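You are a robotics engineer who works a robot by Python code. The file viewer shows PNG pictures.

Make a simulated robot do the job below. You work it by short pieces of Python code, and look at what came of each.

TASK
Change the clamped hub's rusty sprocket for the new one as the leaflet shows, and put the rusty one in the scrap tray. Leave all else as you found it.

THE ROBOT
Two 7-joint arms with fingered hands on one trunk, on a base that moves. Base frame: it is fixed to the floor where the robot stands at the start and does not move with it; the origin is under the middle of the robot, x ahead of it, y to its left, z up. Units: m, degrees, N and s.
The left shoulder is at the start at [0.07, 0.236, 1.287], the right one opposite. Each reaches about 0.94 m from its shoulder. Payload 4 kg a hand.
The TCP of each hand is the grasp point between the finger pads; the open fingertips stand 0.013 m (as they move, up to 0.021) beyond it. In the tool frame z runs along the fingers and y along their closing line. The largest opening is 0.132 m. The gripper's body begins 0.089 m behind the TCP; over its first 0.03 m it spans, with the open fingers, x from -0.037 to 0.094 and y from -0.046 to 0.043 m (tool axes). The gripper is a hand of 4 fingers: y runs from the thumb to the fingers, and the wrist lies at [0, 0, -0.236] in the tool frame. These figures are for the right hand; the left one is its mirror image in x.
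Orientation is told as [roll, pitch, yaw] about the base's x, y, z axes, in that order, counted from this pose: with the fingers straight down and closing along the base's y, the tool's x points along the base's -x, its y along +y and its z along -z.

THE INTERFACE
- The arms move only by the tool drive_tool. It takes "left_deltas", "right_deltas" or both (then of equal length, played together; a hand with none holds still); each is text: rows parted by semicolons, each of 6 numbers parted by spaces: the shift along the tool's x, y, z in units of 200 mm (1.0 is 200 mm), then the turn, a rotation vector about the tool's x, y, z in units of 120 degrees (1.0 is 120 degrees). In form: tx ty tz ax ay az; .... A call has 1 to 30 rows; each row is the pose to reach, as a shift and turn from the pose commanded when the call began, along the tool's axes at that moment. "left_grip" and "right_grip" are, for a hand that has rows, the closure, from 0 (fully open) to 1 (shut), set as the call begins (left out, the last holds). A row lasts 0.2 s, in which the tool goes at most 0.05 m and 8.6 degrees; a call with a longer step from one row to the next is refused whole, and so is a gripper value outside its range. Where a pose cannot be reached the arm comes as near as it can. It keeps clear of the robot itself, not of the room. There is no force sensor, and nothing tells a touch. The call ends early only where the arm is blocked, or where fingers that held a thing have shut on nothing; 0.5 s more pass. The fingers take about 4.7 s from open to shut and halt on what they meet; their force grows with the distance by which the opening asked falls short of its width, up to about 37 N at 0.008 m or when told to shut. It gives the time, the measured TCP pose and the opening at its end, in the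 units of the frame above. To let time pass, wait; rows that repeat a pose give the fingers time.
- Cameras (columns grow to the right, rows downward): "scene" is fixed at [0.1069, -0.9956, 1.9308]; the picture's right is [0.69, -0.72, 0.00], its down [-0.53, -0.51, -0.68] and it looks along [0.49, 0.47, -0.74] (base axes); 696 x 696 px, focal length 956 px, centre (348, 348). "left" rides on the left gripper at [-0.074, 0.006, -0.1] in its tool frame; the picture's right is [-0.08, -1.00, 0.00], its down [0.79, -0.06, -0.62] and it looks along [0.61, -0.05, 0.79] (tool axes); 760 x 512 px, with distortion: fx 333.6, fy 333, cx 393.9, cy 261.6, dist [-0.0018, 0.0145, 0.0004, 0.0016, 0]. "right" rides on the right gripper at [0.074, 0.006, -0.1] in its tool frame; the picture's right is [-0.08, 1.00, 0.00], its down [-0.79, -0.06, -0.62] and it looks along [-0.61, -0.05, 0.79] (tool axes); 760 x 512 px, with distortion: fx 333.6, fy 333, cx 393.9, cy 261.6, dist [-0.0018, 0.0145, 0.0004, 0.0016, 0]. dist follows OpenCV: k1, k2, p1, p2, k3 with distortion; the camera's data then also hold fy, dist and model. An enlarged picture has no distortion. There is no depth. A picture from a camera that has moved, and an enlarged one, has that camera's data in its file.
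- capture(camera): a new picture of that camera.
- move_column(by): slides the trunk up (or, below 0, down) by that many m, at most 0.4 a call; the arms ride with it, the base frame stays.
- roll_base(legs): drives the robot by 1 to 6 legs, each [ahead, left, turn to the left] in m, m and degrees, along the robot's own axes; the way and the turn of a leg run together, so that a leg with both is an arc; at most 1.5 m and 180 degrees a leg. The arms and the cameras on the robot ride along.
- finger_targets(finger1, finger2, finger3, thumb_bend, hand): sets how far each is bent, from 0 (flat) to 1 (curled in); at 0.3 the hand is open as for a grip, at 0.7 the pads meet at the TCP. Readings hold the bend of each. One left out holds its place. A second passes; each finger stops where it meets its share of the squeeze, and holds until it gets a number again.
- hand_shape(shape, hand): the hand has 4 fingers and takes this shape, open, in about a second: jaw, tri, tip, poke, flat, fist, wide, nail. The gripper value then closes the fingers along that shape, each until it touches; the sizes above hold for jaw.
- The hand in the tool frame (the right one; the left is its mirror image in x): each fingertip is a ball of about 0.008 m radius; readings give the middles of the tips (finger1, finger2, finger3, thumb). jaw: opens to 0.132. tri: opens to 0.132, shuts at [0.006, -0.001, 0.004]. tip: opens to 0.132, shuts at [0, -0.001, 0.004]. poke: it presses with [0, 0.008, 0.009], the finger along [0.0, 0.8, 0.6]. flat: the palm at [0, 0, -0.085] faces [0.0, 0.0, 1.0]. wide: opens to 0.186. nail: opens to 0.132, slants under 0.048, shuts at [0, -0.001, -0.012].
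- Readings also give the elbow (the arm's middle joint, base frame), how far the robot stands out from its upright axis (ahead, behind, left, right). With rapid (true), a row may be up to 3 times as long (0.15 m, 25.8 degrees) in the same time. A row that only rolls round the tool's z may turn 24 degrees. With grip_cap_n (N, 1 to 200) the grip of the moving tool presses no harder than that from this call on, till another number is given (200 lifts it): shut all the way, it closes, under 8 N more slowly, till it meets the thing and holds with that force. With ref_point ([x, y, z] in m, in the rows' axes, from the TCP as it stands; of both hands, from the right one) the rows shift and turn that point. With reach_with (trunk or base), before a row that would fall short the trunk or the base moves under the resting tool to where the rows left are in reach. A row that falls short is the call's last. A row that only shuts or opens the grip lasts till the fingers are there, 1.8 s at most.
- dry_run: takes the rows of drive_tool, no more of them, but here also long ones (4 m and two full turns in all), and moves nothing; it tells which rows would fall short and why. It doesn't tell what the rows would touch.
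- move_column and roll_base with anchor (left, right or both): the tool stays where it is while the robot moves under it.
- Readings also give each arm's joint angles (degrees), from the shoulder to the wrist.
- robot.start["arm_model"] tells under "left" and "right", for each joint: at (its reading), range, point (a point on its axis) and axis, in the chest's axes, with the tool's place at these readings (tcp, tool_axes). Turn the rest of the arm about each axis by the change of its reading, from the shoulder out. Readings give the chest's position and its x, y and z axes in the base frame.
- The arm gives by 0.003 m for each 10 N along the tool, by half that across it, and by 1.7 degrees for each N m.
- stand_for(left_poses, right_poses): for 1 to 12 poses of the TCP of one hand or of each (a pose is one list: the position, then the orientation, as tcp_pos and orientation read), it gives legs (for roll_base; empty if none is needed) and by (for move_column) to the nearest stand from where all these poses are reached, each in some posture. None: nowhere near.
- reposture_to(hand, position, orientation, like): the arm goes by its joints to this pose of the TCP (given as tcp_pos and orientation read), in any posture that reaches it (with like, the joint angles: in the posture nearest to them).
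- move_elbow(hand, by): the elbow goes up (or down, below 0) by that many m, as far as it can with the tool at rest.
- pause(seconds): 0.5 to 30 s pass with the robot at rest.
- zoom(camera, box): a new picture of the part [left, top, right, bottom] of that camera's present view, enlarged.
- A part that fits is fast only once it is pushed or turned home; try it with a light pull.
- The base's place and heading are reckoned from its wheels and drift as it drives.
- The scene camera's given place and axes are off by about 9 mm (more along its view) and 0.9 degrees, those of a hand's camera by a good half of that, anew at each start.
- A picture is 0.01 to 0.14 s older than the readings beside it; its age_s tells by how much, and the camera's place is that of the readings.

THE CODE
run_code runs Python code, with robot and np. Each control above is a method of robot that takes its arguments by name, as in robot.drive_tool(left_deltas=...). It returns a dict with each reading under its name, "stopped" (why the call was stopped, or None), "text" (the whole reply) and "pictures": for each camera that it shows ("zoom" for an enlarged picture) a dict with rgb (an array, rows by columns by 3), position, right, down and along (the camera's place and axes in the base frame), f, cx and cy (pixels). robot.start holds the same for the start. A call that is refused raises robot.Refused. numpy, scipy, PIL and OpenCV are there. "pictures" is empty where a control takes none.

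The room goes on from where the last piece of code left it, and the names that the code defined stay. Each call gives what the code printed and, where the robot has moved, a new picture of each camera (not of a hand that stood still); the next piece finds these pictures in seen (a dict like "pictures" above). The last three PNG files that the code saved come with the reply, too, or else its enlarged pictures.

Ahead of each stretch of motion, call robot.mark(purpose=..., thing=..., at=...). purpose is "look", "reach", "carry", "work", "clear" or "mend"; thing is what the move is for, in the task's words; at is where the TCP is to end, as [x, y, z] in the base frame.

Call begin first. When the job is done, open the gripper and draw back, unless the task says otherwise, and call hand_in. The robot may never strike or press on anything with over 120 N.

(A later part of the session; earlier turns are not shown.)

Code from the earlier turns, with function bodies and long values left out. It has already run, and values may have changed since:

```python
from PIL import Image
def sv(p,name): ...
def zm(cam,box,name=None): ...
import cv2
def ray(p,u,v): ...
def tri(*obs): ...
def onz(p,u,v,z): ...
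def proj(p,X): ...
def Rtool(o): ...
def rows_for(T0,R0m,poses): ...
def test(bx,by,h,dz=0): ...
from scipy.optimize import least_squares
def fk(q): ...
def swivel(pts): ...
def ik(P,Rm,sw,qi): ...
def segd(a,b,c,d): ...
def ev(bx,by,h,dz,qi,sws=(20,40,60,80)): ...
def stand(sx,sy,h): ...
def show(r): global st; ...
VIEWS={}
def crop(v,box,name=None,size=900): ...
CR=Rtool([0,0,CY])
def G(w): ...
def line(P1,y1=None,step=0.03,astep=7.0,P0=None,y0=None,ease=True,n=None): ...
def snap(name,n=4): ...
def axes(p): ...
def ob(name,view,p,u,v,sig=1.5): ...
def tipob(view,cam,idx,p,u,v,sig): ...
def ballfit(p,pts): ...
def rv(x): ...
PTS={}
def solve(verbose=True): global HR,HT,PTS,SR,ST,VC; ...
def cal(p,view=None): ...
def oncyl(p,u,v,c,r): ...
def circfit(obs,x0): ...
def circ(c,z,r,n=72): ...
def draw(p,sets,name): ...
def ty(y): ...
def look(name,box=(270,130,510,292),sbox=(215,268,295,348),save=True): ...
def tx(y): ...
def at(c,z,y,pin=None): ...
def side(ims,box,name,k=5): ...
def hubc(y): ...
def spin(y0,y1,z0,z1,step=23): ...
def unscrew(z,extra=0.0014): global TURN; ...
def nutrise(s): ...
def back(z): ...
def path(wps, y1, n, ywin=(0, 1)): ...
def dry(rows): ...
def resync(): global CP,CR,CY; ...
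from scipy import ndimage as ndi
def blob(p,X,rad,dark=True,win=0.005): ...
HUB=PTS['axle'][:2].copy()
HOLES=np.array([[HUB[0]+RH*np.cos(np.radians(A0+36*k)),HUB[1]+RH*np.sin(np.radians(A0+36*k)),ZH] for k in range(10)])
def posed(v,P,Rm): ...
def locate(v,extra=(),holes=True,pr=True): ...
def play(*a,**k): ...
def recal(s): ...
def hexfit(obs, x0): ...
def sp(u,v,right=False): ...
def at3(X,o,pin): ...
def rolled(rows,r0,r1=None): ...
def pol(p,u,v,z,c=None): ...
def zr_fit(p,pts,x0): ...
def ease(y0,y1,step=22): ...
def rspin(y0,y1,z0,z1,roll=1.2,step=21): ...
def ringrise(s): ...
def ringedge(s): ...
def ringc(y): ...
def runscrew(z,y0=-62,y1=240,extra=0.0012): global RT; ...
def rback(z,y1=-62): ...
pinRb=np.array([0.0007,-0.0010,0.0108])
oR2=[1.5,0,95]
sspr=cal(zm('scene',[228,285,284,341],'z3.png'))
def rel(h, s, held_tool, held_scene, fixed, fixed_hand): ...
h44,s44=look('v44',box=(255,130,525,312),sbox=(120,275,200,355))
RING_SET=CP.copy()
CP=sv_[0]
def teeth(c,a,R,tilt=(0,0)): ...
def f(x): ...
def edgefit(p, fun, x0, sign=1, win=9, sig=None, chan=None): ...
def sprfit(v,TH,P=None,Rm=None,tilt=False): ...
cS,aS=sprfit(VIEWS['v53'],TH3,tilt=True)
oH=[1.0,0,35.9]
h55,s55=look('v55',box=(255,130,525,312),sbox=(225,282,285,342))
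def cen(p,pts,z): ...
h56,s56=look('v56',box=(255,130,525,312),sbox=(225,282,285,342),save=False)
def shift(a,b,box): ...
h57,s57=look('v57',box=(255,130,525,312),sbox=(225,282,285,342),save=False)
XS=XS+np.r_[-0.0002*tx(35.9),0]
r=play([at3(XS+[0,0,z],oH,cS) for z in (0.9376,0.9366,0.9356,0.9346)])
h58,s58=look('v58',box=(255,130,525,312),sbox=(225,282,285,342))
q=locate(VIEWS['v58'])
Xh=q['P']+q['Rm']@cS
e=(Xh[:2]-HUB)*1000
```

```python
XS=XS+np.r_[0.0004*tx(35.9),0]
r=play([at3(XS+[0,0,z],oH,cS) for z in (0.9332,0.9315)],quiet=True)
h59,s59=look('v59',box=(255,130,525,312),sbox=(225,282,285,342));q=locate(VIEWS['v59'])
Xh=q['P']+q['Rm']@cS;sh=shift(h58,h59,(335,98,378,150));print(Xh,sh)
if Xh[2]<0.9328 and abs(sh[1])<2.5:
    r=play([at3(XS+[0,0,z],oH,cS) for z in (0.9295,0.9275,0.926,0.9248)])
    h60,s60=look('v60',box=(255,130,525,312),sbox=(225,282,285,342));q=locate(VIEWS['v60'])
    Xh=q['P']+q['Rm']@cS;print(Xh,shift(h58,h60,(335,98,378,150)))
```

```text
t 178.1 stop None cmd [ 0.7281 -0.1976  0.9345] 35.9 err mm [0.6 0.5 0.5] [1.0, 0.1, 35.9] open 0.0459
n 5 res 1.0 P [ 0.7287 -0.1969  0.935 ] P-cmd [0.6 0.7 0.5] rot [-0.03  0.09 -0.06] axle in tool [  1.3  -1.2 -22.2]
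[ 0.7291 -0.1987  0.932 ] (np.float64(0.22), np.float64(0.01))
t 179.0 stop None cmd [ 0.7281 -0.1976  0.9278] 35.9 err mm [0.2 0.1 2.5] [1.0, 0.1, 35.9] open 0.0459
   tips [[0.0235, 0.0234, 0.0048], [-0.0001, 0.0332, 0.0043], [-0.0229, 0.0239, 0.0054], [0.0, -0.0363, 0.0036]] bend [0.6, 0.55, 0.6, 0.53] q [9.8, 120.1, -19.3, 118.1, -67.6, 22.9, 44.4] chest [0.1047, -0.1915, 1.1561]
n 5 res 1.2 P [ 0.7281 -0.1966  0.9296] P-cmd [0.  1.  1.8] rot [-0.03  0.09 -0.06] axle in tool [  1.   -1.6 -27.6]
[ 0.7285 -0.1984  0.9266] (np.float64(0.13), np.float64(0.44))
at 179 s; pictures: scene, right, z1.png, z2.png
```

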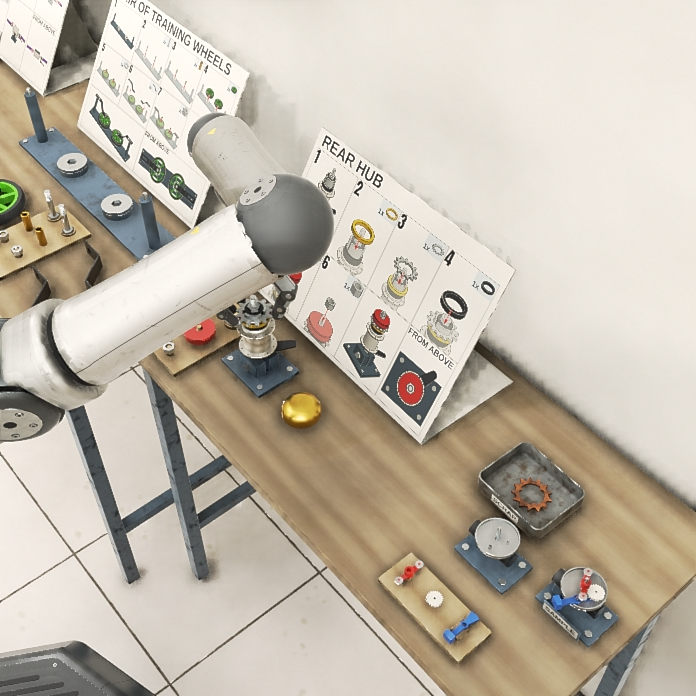

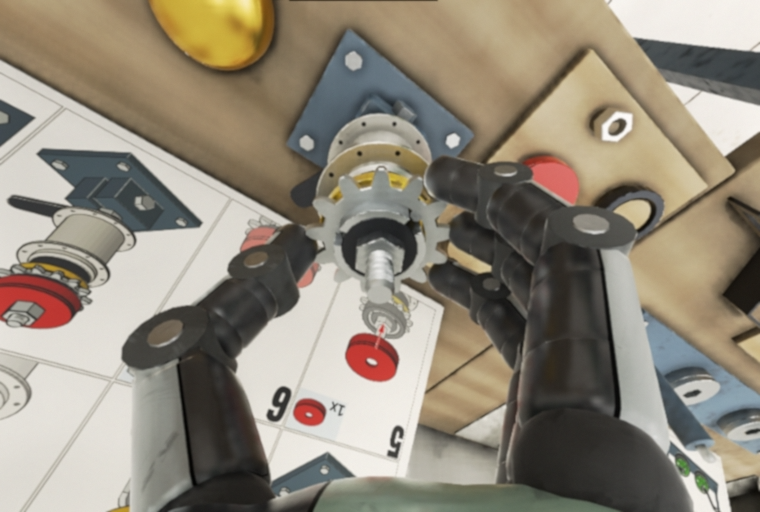

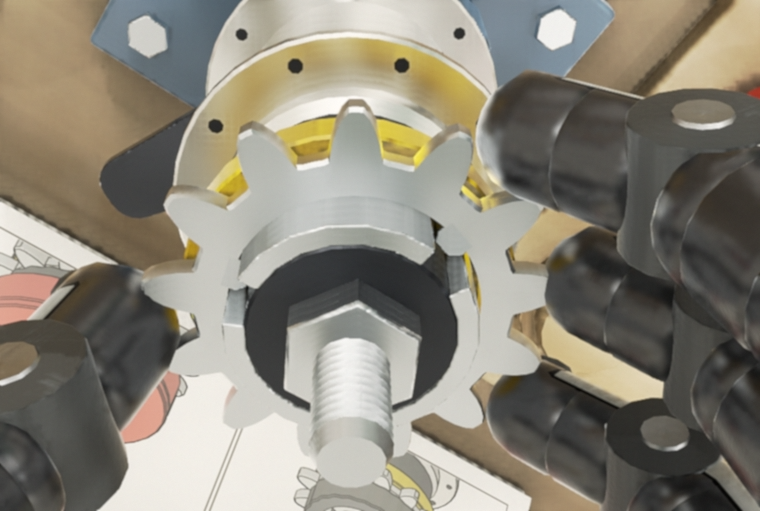

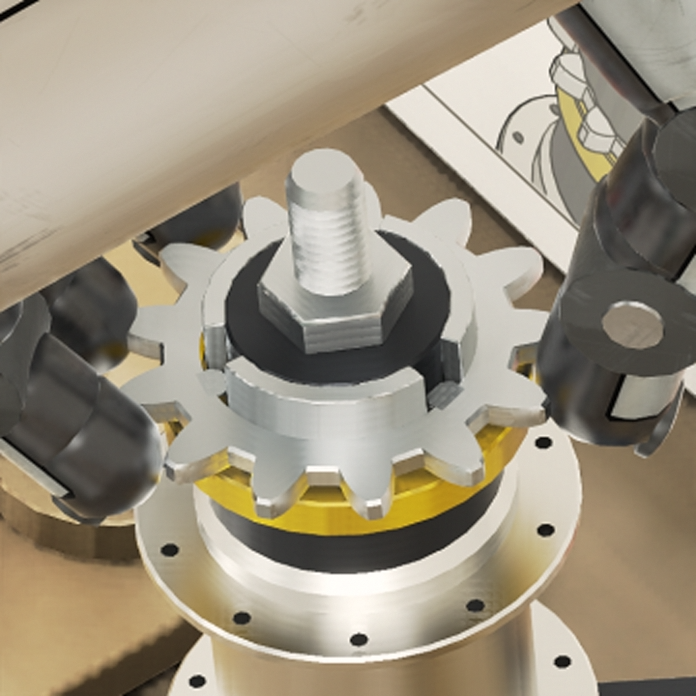

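```python
robot.mark(purpose='clear',thing='new sprocket on the hub',at=list(CP+[0,0,0.058]))
r=play([(CP,oH)]*4+[(CP+[0,0,z],oH) for z in (0.003,0.014,0.038,0.058)],grip=G(0.068),quiet=True)
h61,s61=look('v61',box=(285,110,485,245),sbox=(225,282,285,342),save=False)
robot.mark(purpose='reach',thing='black ring on its peg',at=list(RING_SET))
st=robot.hand_shape(shape='tip',hand='right')
P0=CP.copy();P1=RING_SET+[0,0,0.0008]
rows=rolled(path([(0.36,np.r_[(P0*.3+P1*.7)[:2],0.97]),(0.62,np.r_[(P0*.02+P1*.98)[:2],0.89]),(0.82,P1+[0,0,0.014]),(1,P1)],95,17,(0,0.7)),1.0,1.5);dry(rows)
r=play(rows,grip=G(0.057))
h62,s62=look('v62',box=(255,130,525,312),sbox=(120,275,200,355))
snew=cal(zm('scene',[228,285,284,341]))
side([sspr,snew],(70,150,600,600),'z3.png',1.5)
print(shift(h44,h62,(225,165,500,435)))
```

```text
t 182.3 stop None cmd [ 0.7281 -0.1976  0.9858] 35.9 err mm [ 1.1 -1.2  1.6] [1.0, 0.1, 35.9] open 0.0682
max step 0.029, 5.5 deg
every row is in reach
t 186.8 stop None cmd [ 0.6809 -0.0142  0.8276] 95.0 err mm [1.1 0.2 1.5] [1.5, 0.1, 94.7] open 0.0576
   tips [[0.0233, 0.1008, -0.0108], [-0.0003, 0.0355, 0.0049], [-0.023, 0.1032, -0.0134], [-0.0004, -0.0387, 0.004]] bend [0.02, 0.53, 0.0, 0.52] q [-44.5, 134.2, 18.8, 110.8, -47.6, 18.1, 12.5] chest [0.1049, -0.1894, 1.1552]
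(np.float64(7.22), np.float64(4.54))
at 187 s; pictures: scene, right, z1.png, z2.png, z3.png
```

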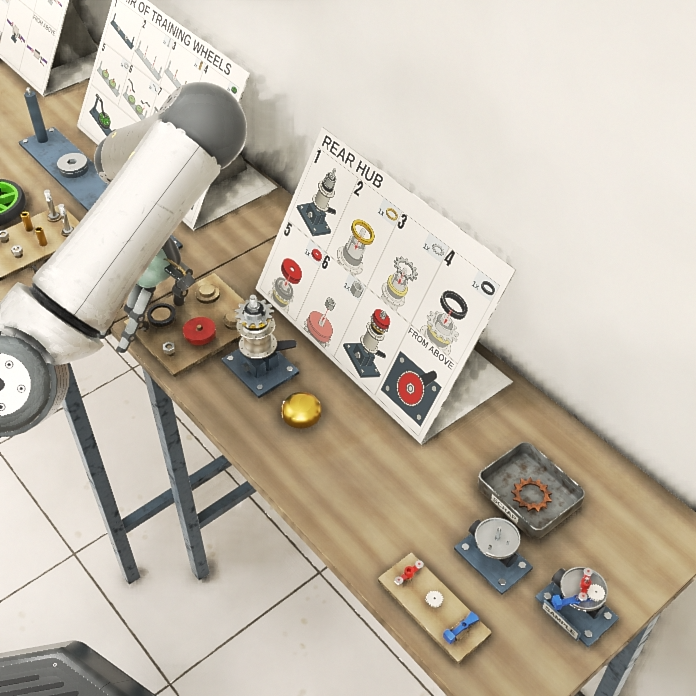

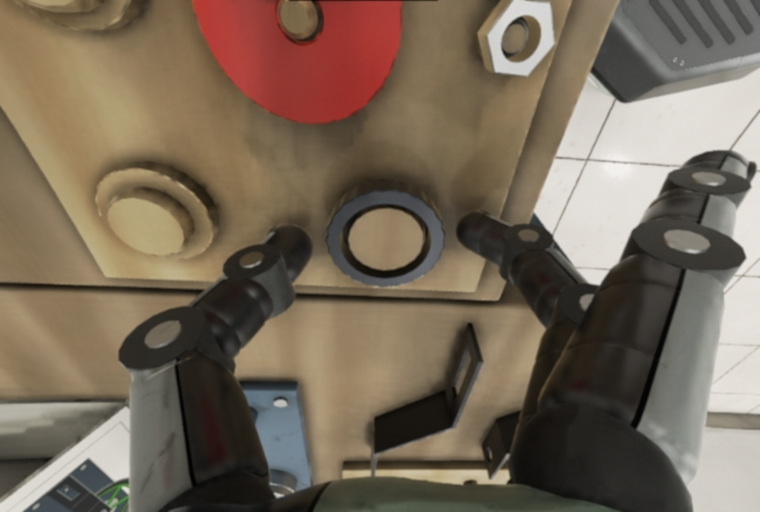

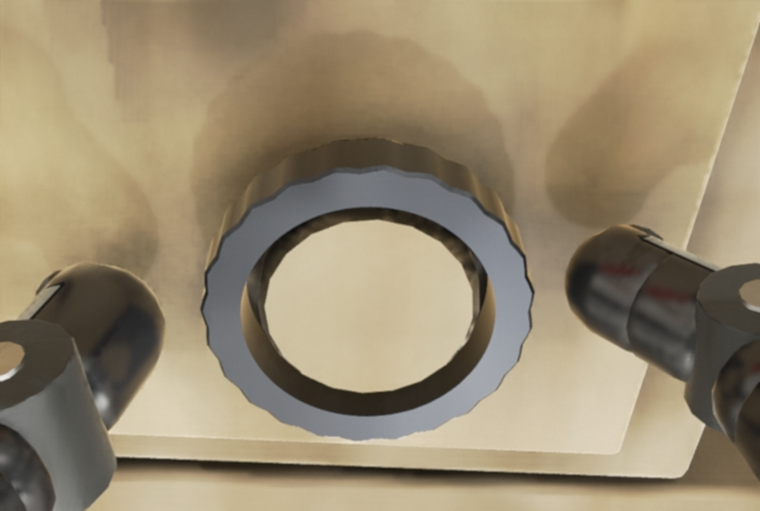

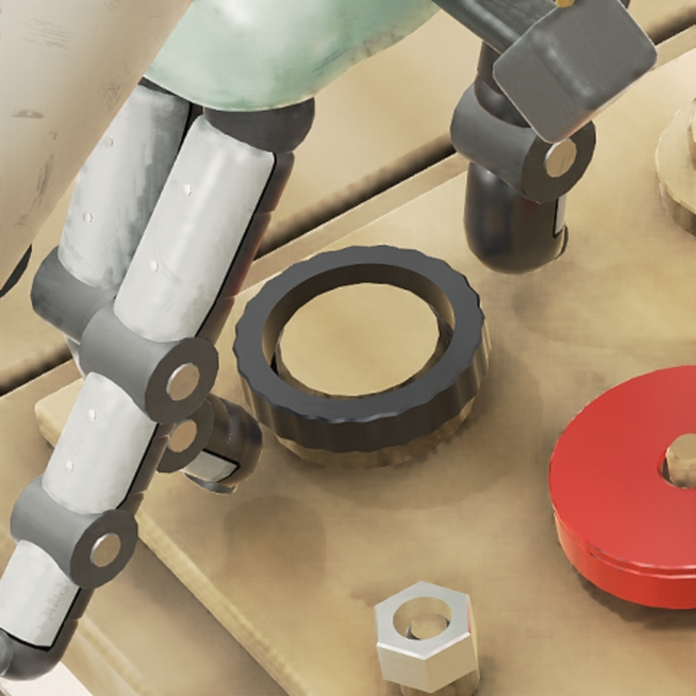

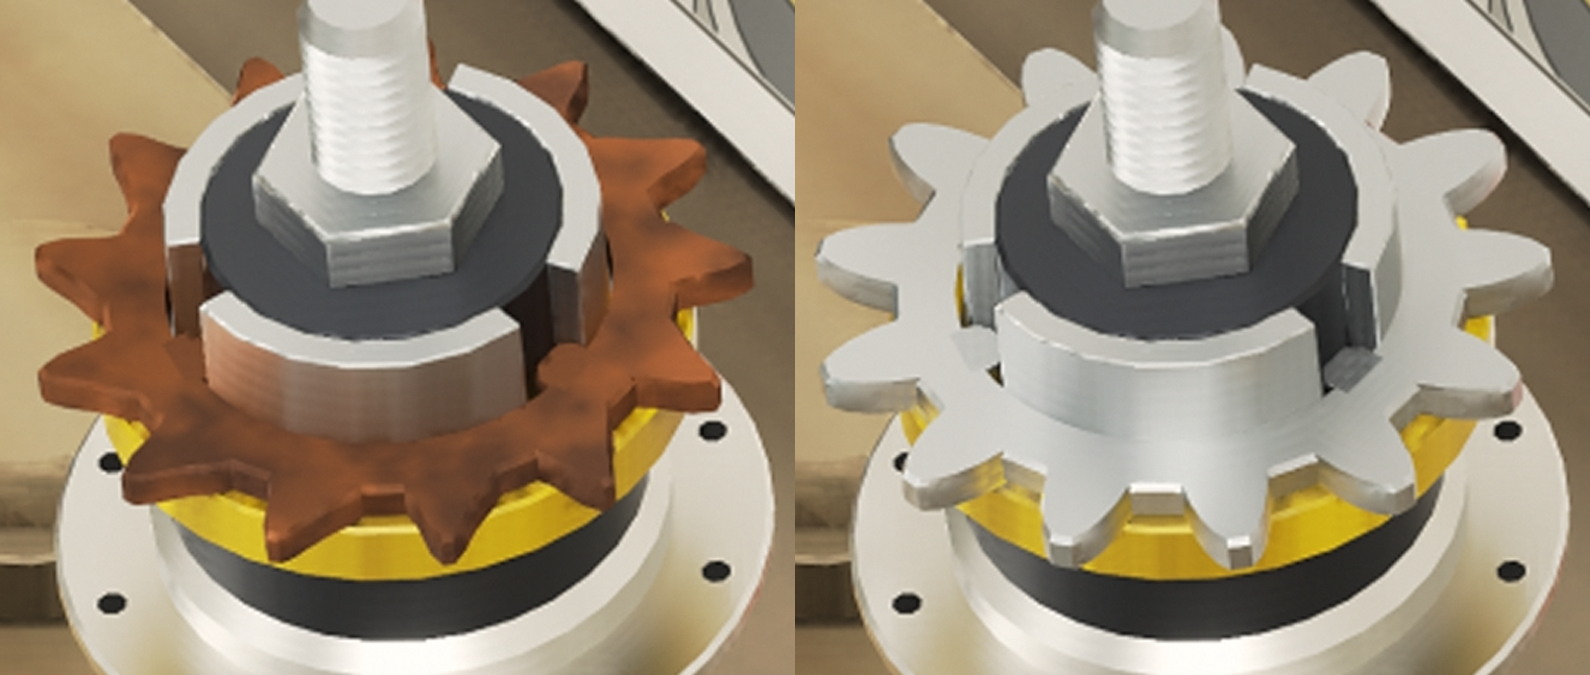

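```python
r=play([(CP+np.r_[0.001*ty(95)-0.0004*tx(95),-0.0004],oR2)]*4,grip=1.0,cap=15)
h63,s63=look('v63',box=(255,130,525,312),sbox=(120,275,200,355),save=False);sv(h63,'z3.png')
assert 0.039<r['right_opening']<0.047
oR3=[1.5,0,246]
P0=CP.copy();P1=at3([HUB[0],HUB[1]-0.0006,0.9625],oR3,pinRb)[0]
rows=rolled(path([(0.08,P0+[0,0,0.009]),(0.16,P0+[0,0,0.04]),(0.45,np.r_[(P0*.8+P1*.2)[:2],0.975]),(0.85,np.r_[(P0*.03+P1*.97)[:2],0.986]),(1,P1)],246,27,(0.15,0.95)),1.5);dry(rows)
robot.mark(purpose='carry',thing='black ring, onto the hub',at=[P1[0],P1[1],0.941])
r=play(rows)
h64,s64=look('v64',box=(255,130,525,312),sbox=(205,255,295,345));q=locate(VIEWS['v64'])
```

```text
t 188.1 stop None cmd [ 0.6799 -0.0139  0.8272] 95 err mm [ 0.9 -0.5 -1.8] [1.6, 0.1, 94.6] open 0.0402
   tips [[0.0228, 0.0971, -0.0066], [0.0001, 0.0272, 0.0048], [-0.0232, 0.0988, -0.0095], [0.0003, -0.0307, 0.0039]] bend [0.06, 0.58, 0.05, 0.57] q [-44.7, 134.2, 18.9, 110.9, -47.5, 17.8, 12.7] chest [0.1049, -0.1894, 1.1552]
max step 0.018, 7.8 deg
every row is in reach
t 193.9 stop None cmd [ 0.7289 -0.2005  0.9733] 246.0 err mm [-0.  -1.1 -0.4] [1.4, 0.0, -114.4] open 0.0404
   tips [[0.023, 0.0783, 0.0041], [0.0001, 0.0272, 0.0048], [-0.0238, 0.0783, 0.0025], [0.0012, -0.0314, 0.0023]] bend [0.27, 0.59, 0.25, 0.57] q [7.2, 134.1, -21.0, 119.8, -57.2, 30.5, -162.4] chest [0.1039, -0.1909, 1.1564]
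n 2 res 0.8 P [ 0.7287 -0.2017  0.9729] P-cmd [-0.3 -1.2 -0.4] rot [ 0.04  0.09 -0.41] axle in tool [ 2.4 -1.6 15.7]
at 194 s; pictures: scene, right, z3.png, z1.png, z2.png
```

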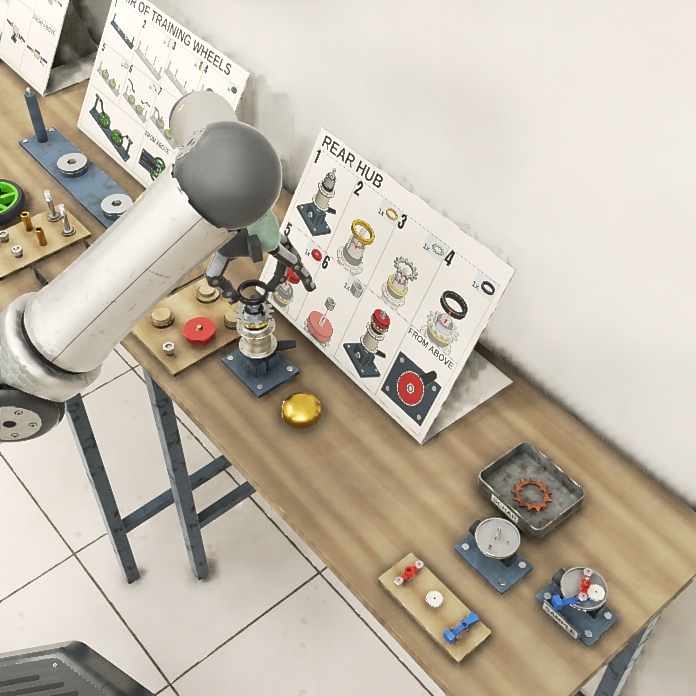

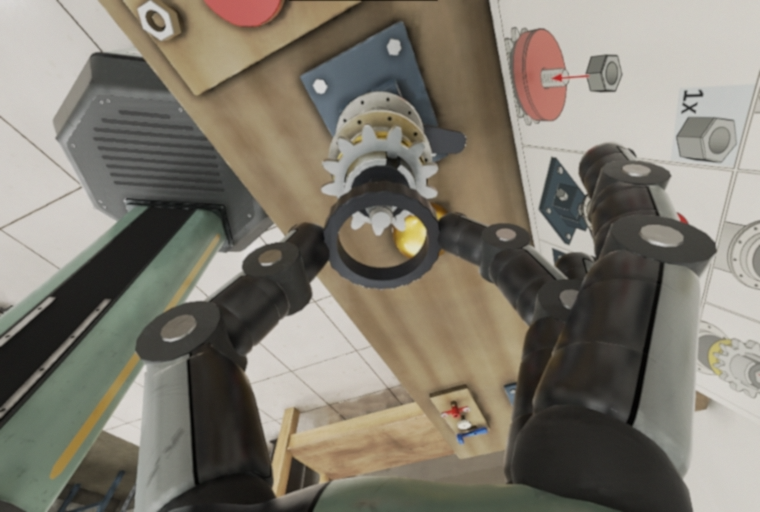

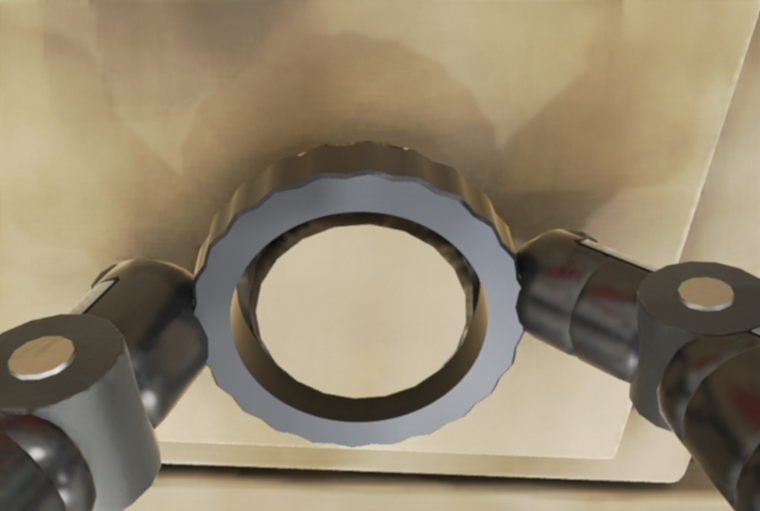

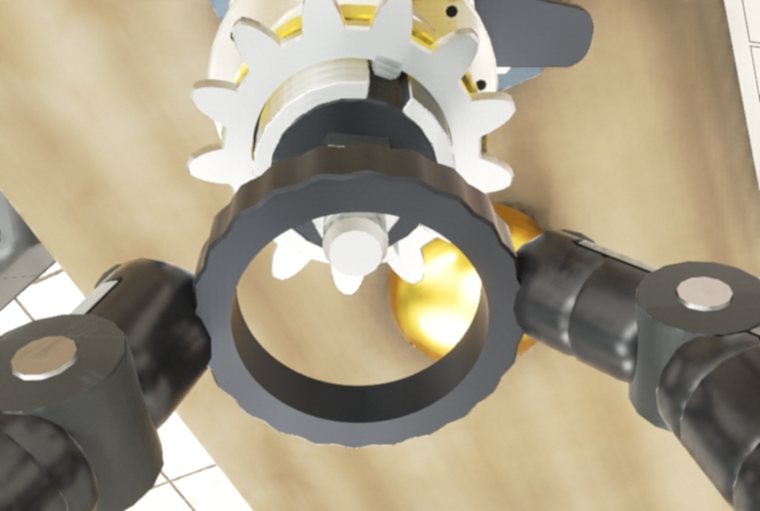

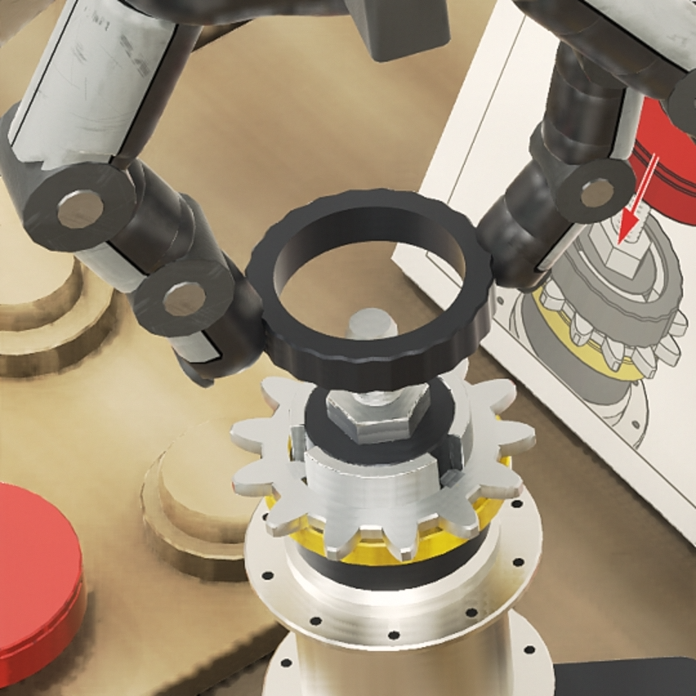

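```python
print('axle scene residual',proj(s56,PTS['axle'])[0]-[325,170.3],proj(s56,HOLES[2:5])-[[241,618],[359,640],[475,605]])
def debias(s,dz=0.0005):
    q=dict(s);q['position']=s['position']-[0,0,dz];return q
def multifit(items,x0,sig,wins=(10,5,3)):
    # items: list of (cam, fun) with fun(x)->(edge points, points on the dark side)
    x=np.array(x0,float);G_=[ndi.gaussian_filter(p['rgb'].astype(float).mean(2),0.8) for p,_ in items]
    for w in wins:
        ms=[]
        for (p,fun),g in zip(items,G_):
            A,B=fun(x);a=proj(p,A);n=proj(p,B)-a;n/=np.linalg.norm(n,axis=1)[:,None];t=np.arange(-w,w+.01,.25)
            pts=a[:,None]+t[None,:,None]*n[:,None];sc=-np.gradient(ndi.map_coordinates(g,[pts[...,1],pts[...,0]],order=3),axis=1)
            ms.append((a+t[sc.argmax(1)][:,None]*n,n,sc.max(1)>2.5))
        s=least_squares(lambda y:np.concatenate([((proj(p,fun(y)[0])-m)*n).sum(1)[ok] for (p,fun),(m,n,ok) in zip(items,ms)]+[(y-x0)/sig]),x,loss='cauchy',f_scale=0.7);x=s.x
    return x,np.median(np.abs(s.fun)),[int(m[2].sum()) for m in ms]
def ringfit(q,s,X0):
    def arc(cam,far,outer=False):
        a0=np.arctan2(*(cam['position'][:2]-X0[:2])[::-1])+(np.pi if far else 0);a=a0+np.radians(np.linspace(-68,68,50))
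        def fun(x):
            R=rv([x[3],x[4],0]);z=-x[6] if far else 0
            mk=lambda r:X0+(x[:3]+np.c_[r*np.cos(a),r*np.sin(a),np.full(len(a),z)]@R.T)/1000
            return mk(x[5]),mk(x[5]+1)
        return fun
    return multifit([(c,arc(c,f_)) for c in (q,s) for f_ in (0,1)],np.array([0,0,0,0,0,17.7,8.]),np.array([3,3,3,3,3,.3,.3]))
q=locate(VIEWS['v64'],extra=[(PTS['axle'],(355,251))])
X0=q['P']+q['Rm']@[0.0003,-0.0009,0.0006]
x,md,n=ringfit(q,debias(s64),X0);print(x,md,n)
cR=q['Rm'].T@(X0+x[:3]/1000-q['P']);print('ring top in tool',cR*1000,'offset',(X0[:2]-HUB)*1000+x[:2])
```

```text
axle scene residual [-0.4121  4.2319] [[ 1.4335 -0.0099]
 [ 0.1871 -0.3842]
 [ 0.4006  0.9981]]
n 3 res 0.8 P [ 0.7287 -0.2017  0.973 ] P-cmd [-0.3 -1.2 -0.3] rot [ 0.04  0.09 -0.41] axle in tool [ 2.4 -1.6 15.8]
[-0.2646 -0.4022  0.5045  0.0835  0.3123 17.7721  8.8988] 0.2685750124329813 [44, 50, 48, 50]
ring top in tool [-0.1756 -0.9624  0.0938] offset [-0.8358 -2.4876]
at 194 s; pictures: none, as the robot has not moved
```

```python
Xc=CP+CR@cR;XR=np.r_[Xc[:2]+[0.0008,0.0021],0]
r=play([at3(XR+[0,0,z],oR3,cR) for z in (0.968,0.959,0.951,0.946,0.944)])
def ringnow(name):
    h,s=look(name,box=(255,130,525,312),sbox=(222,275,288,341));q=locate(VIEWS[name])
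    Xh=q['P']+q['Rm']@cR
    A=np.arctan2(*(ST[:2]-HUB)[::-1]);ang=A+np.radians(np.r_[np.linspace(-60,60,40)])
    sd=debias(s)
    draw(q,[circ(HUB,0.9335,0.0172),circ(HUB,0.9335,0.0143),circ(Xh,Xh[2],0.01777)],'z1.png')
    draw(sd,[circ(HUB,0.9335,0.0172),circ(HUB,0.9335,0.0143),circ(Xh,Xh[2],0.01777),circ(Xh,Xh[2],0.0236)],'z2.png')
    Image.open('z1.png').crop((170,120,550,470)).resize((1140,1050),Image.BICUBIC).save('z1.png')
    Image.open('z2.png').crop((150,130,530,480)).resize((1140,1050),Image.BICUBIC).save('z2.png')
    print('ring offset',(Xh[:2]-HUB)*1000,'top z',Xh[2]);return h,s,q,Xh
h65,s65,q,Xh=ringnow('v65')
```

```text
t 195.2 stop None cmd [ 0.7297 -0.1984  0.9441] 246 err mm [ 1.7 -0.8  0.6] [1.4, -0.1, -114.4] open 0.0404
   tips [[0.023, 0.0783, 0.0041], [0.0001, 0.0272, 0.0048], [-0.0238, 0.0783, 0.0025], [0.0012, -0.0314, 0.0023]] bend [0.27, 0.59, 0.25, 0.57] q [4.5, 131.3, -21.4, 120.3, -55.7, 26.4, -161.2] chest [0.104, -0.1908, 1.1564]
n 4 res 2.4 P [ 0.7297 -0.198   0.9441] P-cmd [-0.   0.3  0. ] rot [-0.05  0.14 -0.45] axle in tool [ -1.3  -0.4 -13.1]
ring offset [0.2211 1.1337] top z 0.9440066697535422
at 195 s; pictures: scene, right, z1.png, z2.png
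```

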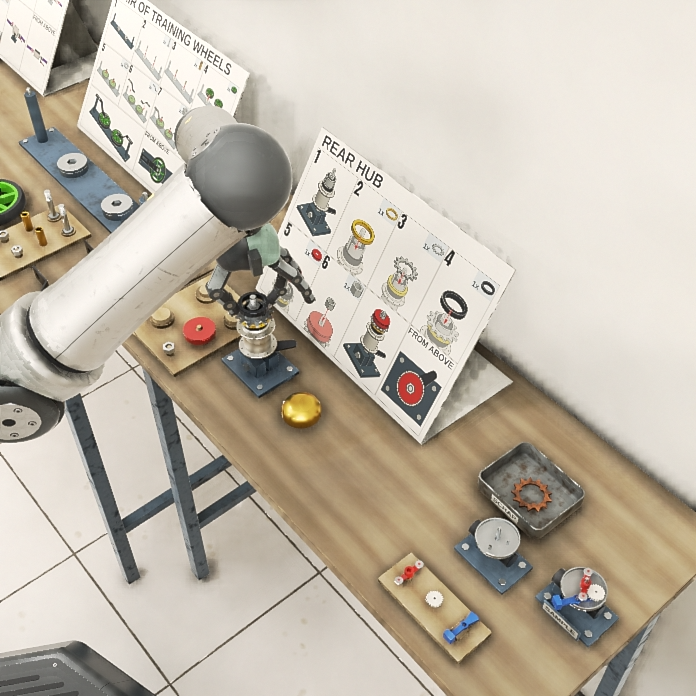

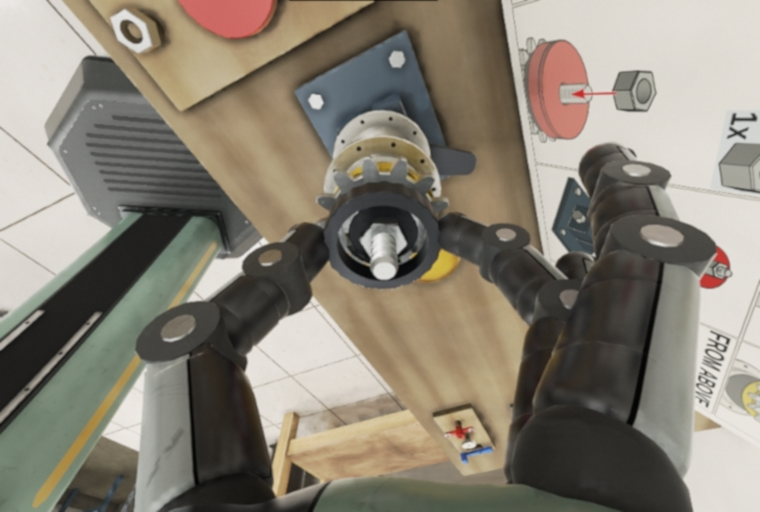

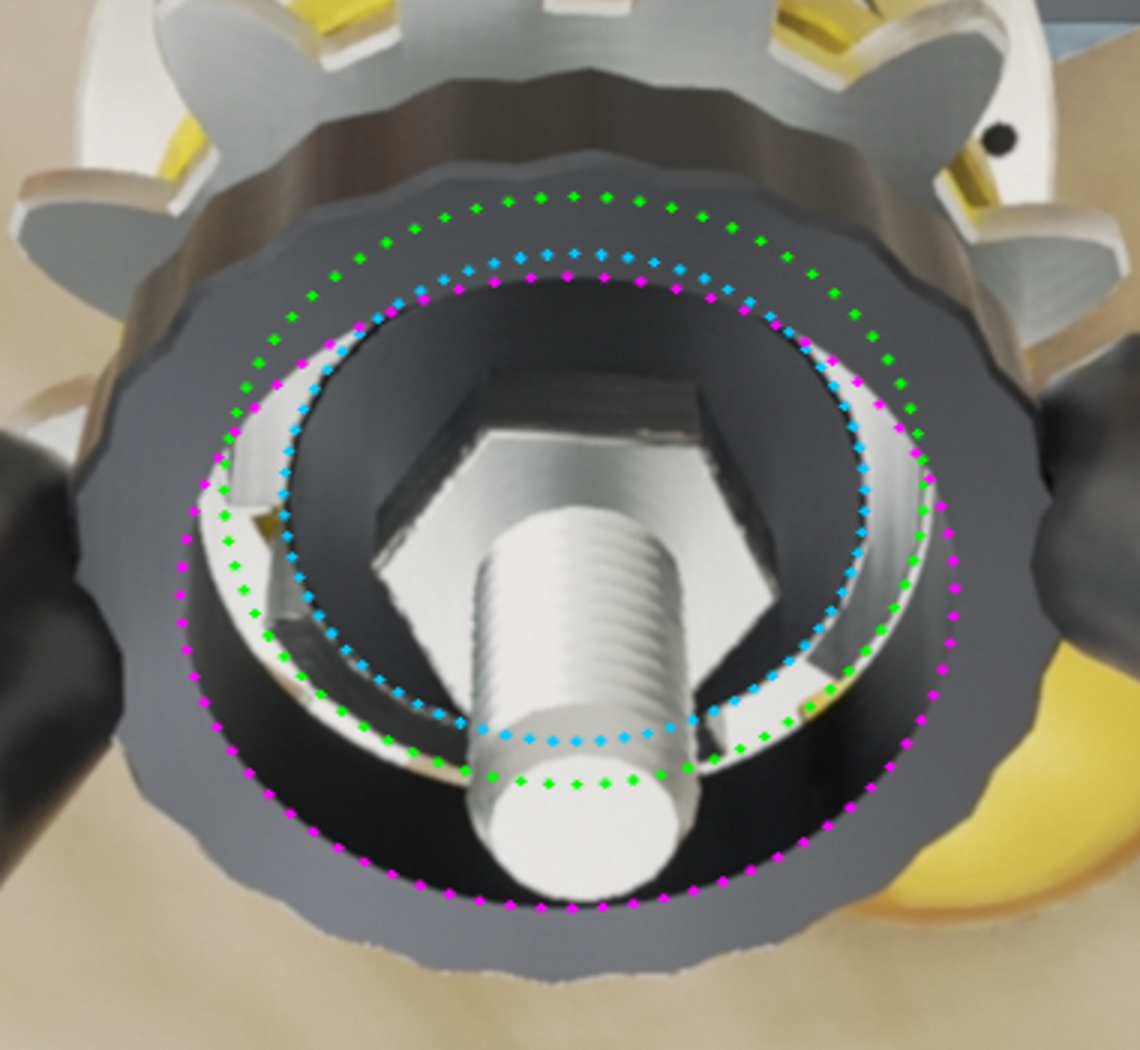

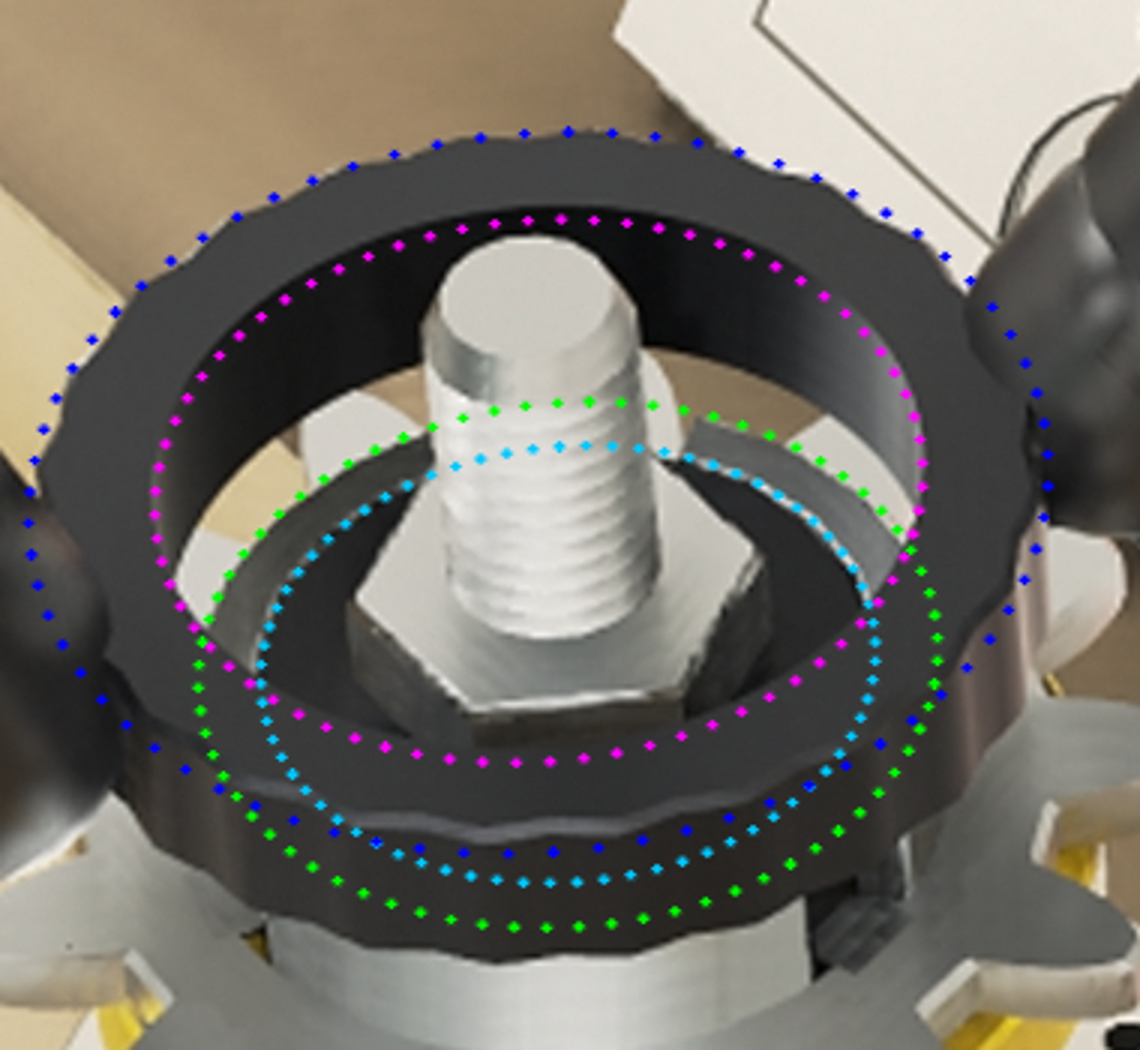

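```python
XR=XR+np.r_[-0.0014*tx(246)+0.0003*ty(246),0]
r=play([at3(XR+[0,0,z],oR3,cR) for z in (0.9434,0.9428)],quiet=True)
h66,s66,q,Xh=ringnow('v66')
```

```text
t 196.1 stop None cmd [ 0.7294 -0.1998  0.9429] 246 err mm [1.3 0.5 0.2] [1.4, 0.0, -114.4] open 0.0404
n 4 res 1.6 P [ 0.7296 -0.1997  0.9434] P-cmd [0.2 0.1 0.5] rot [ 0.03  0.09 -0.45] axle in tool [  0.2  -0.9 -13.8]
ring offset [ 0.0798 -0.4735] top z 0.9432699034252437
at 196 s; pictures: scene, z1.png, z2.png
```

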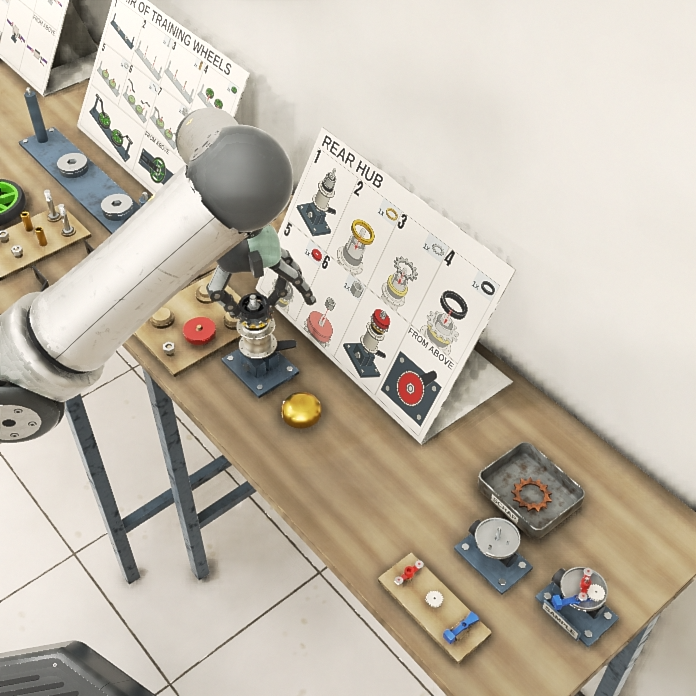

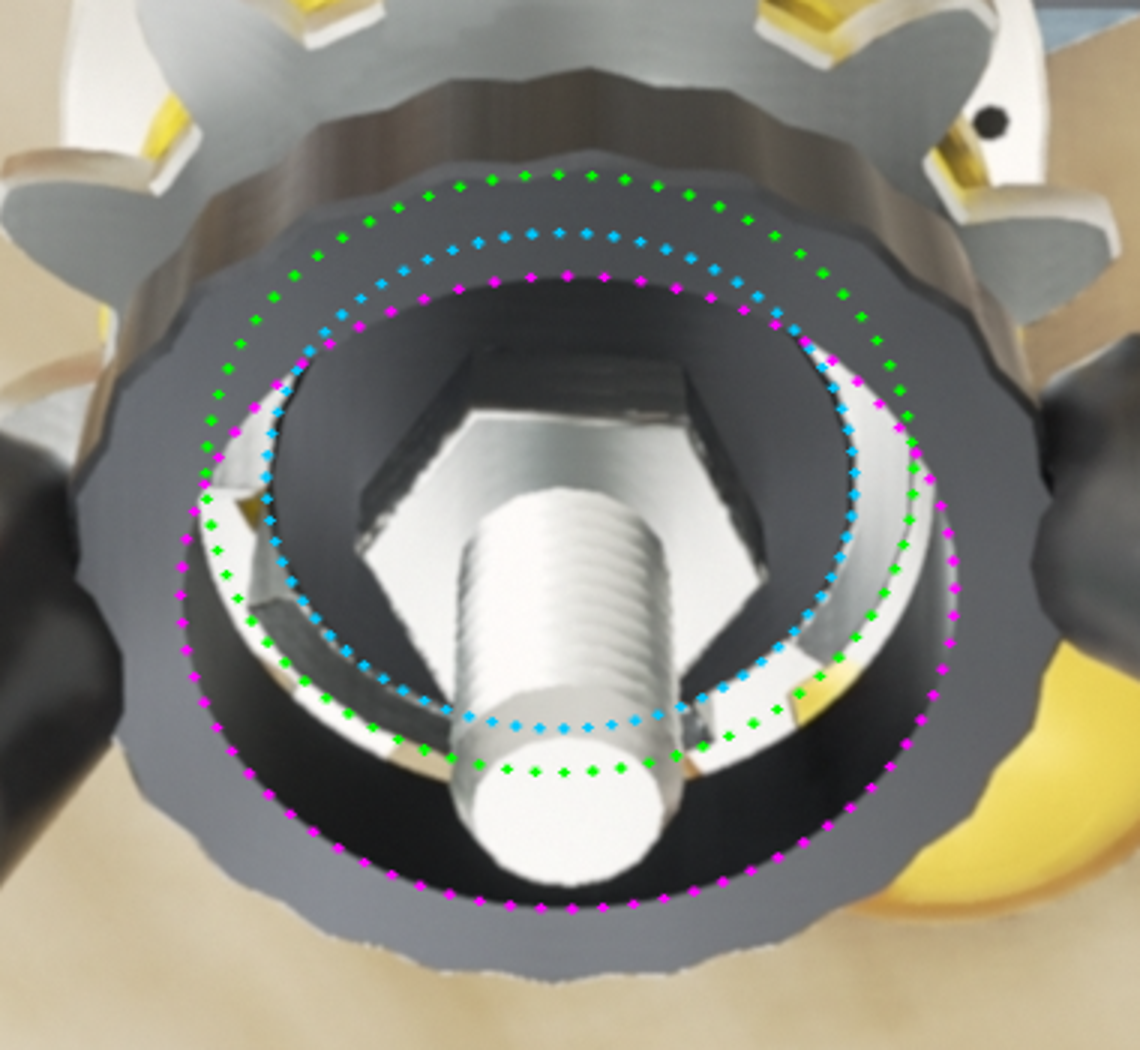

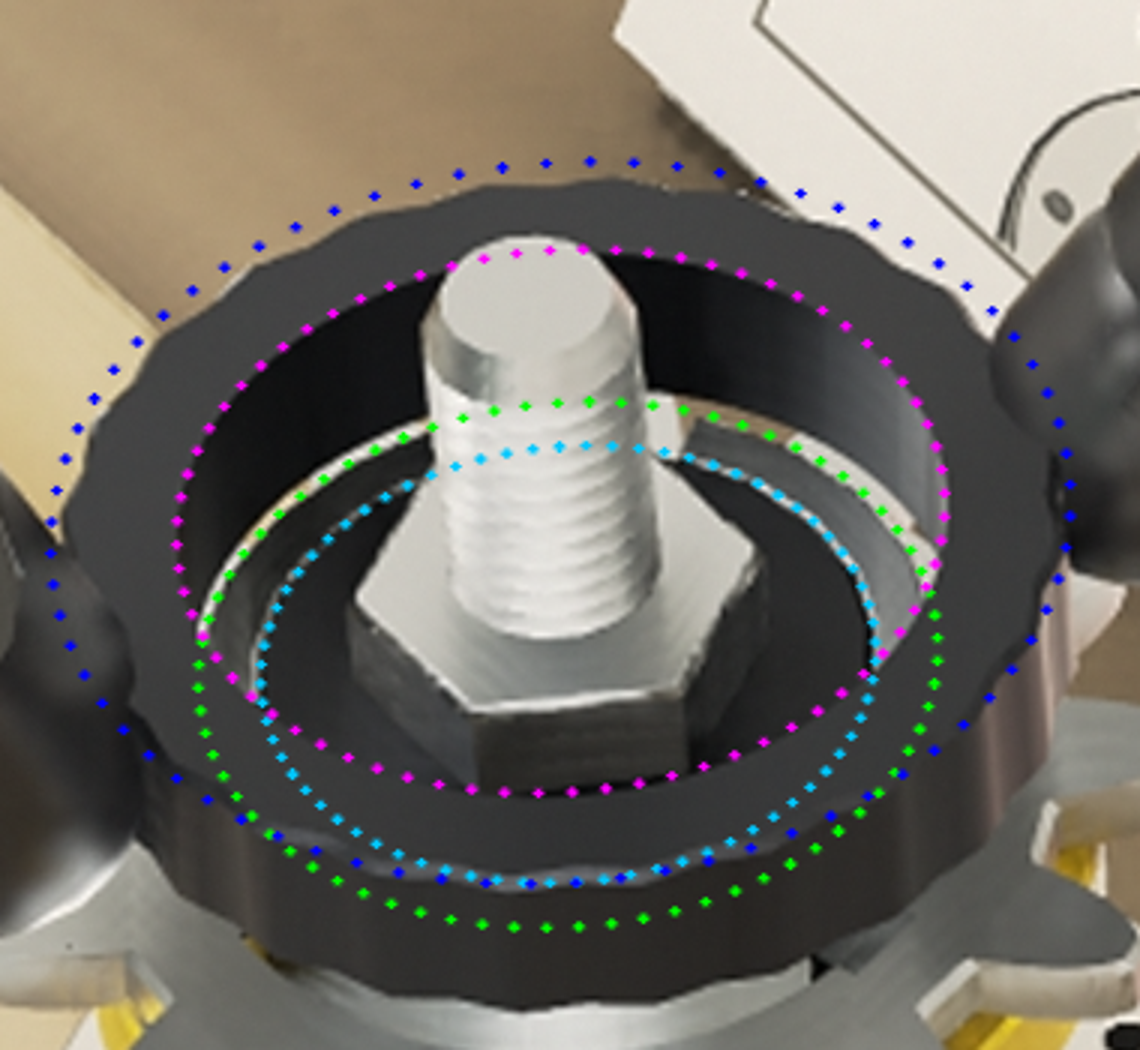

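```python
XR=XR+np.r_[0.0003*tx(246)-0.0002*ty(246),0]
r=play([at3(XR+[0,0,z],oR3,cR) for z in (0.942,0.941,0.9398,0.9386)])
h67,s67,q,Xh=ringnow('v67');print(shift(h66,h67,(300,415,420,455)))
```

```text
t 197.1 stop None cmd [ 0.7294 -0.1994  0.9387] 246 err mm [ 1.5 -1.2  1. ] [1.4, 0.0, -114.4] open 0.0409
   tips [[0.023, 0.0783, 0.0041], [0.0001, 0.0272, 0.0048], [-0.0238, 0.0783, 0.0025], [0.0012, -0.0314, 0.0023]] bend [0.27, 0.59, 0.25, 0.57] q [4.4, 130.9, -21.9, 120.3, -55.4, 25.8, -161.4] chest [0.1039, -0.1907, 1.1564]
n 4 res 1.6 P [ 0.73   -0.1995  0.9393] P-cmd [ 0.6 -0.   0.6] rot [ 0.04  0.09 -0.44] axle in tool [ -0.1  -1.1 -17.9]
ring offset [ 0.4906 -0.2685] top z 0.9392235776176265
Traceback (most recent call last):
  File "code87", line 4, in <module>
    h67,s67,q,Xh=ringnow('v67');print(shift(h66,h67,(300,415,420,455)))
                                      ~~~~~^^^^^^^^^^^^^^^^^^^^^^^^^^^
  File "code78", line 6, in shift
    return round(i-12+sub(*m[j,i-1:i+2]),2),round(j-12+sub(*m[j-1:j+2,i]),2)
                      ~~~^^^^^^^^^^^^^^^
TypeError: shift.<locals>.<lambda>() missing 1 required positional argument: 'r'
at 197 s; pictures: scene, right, z1.png, z2.png
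```

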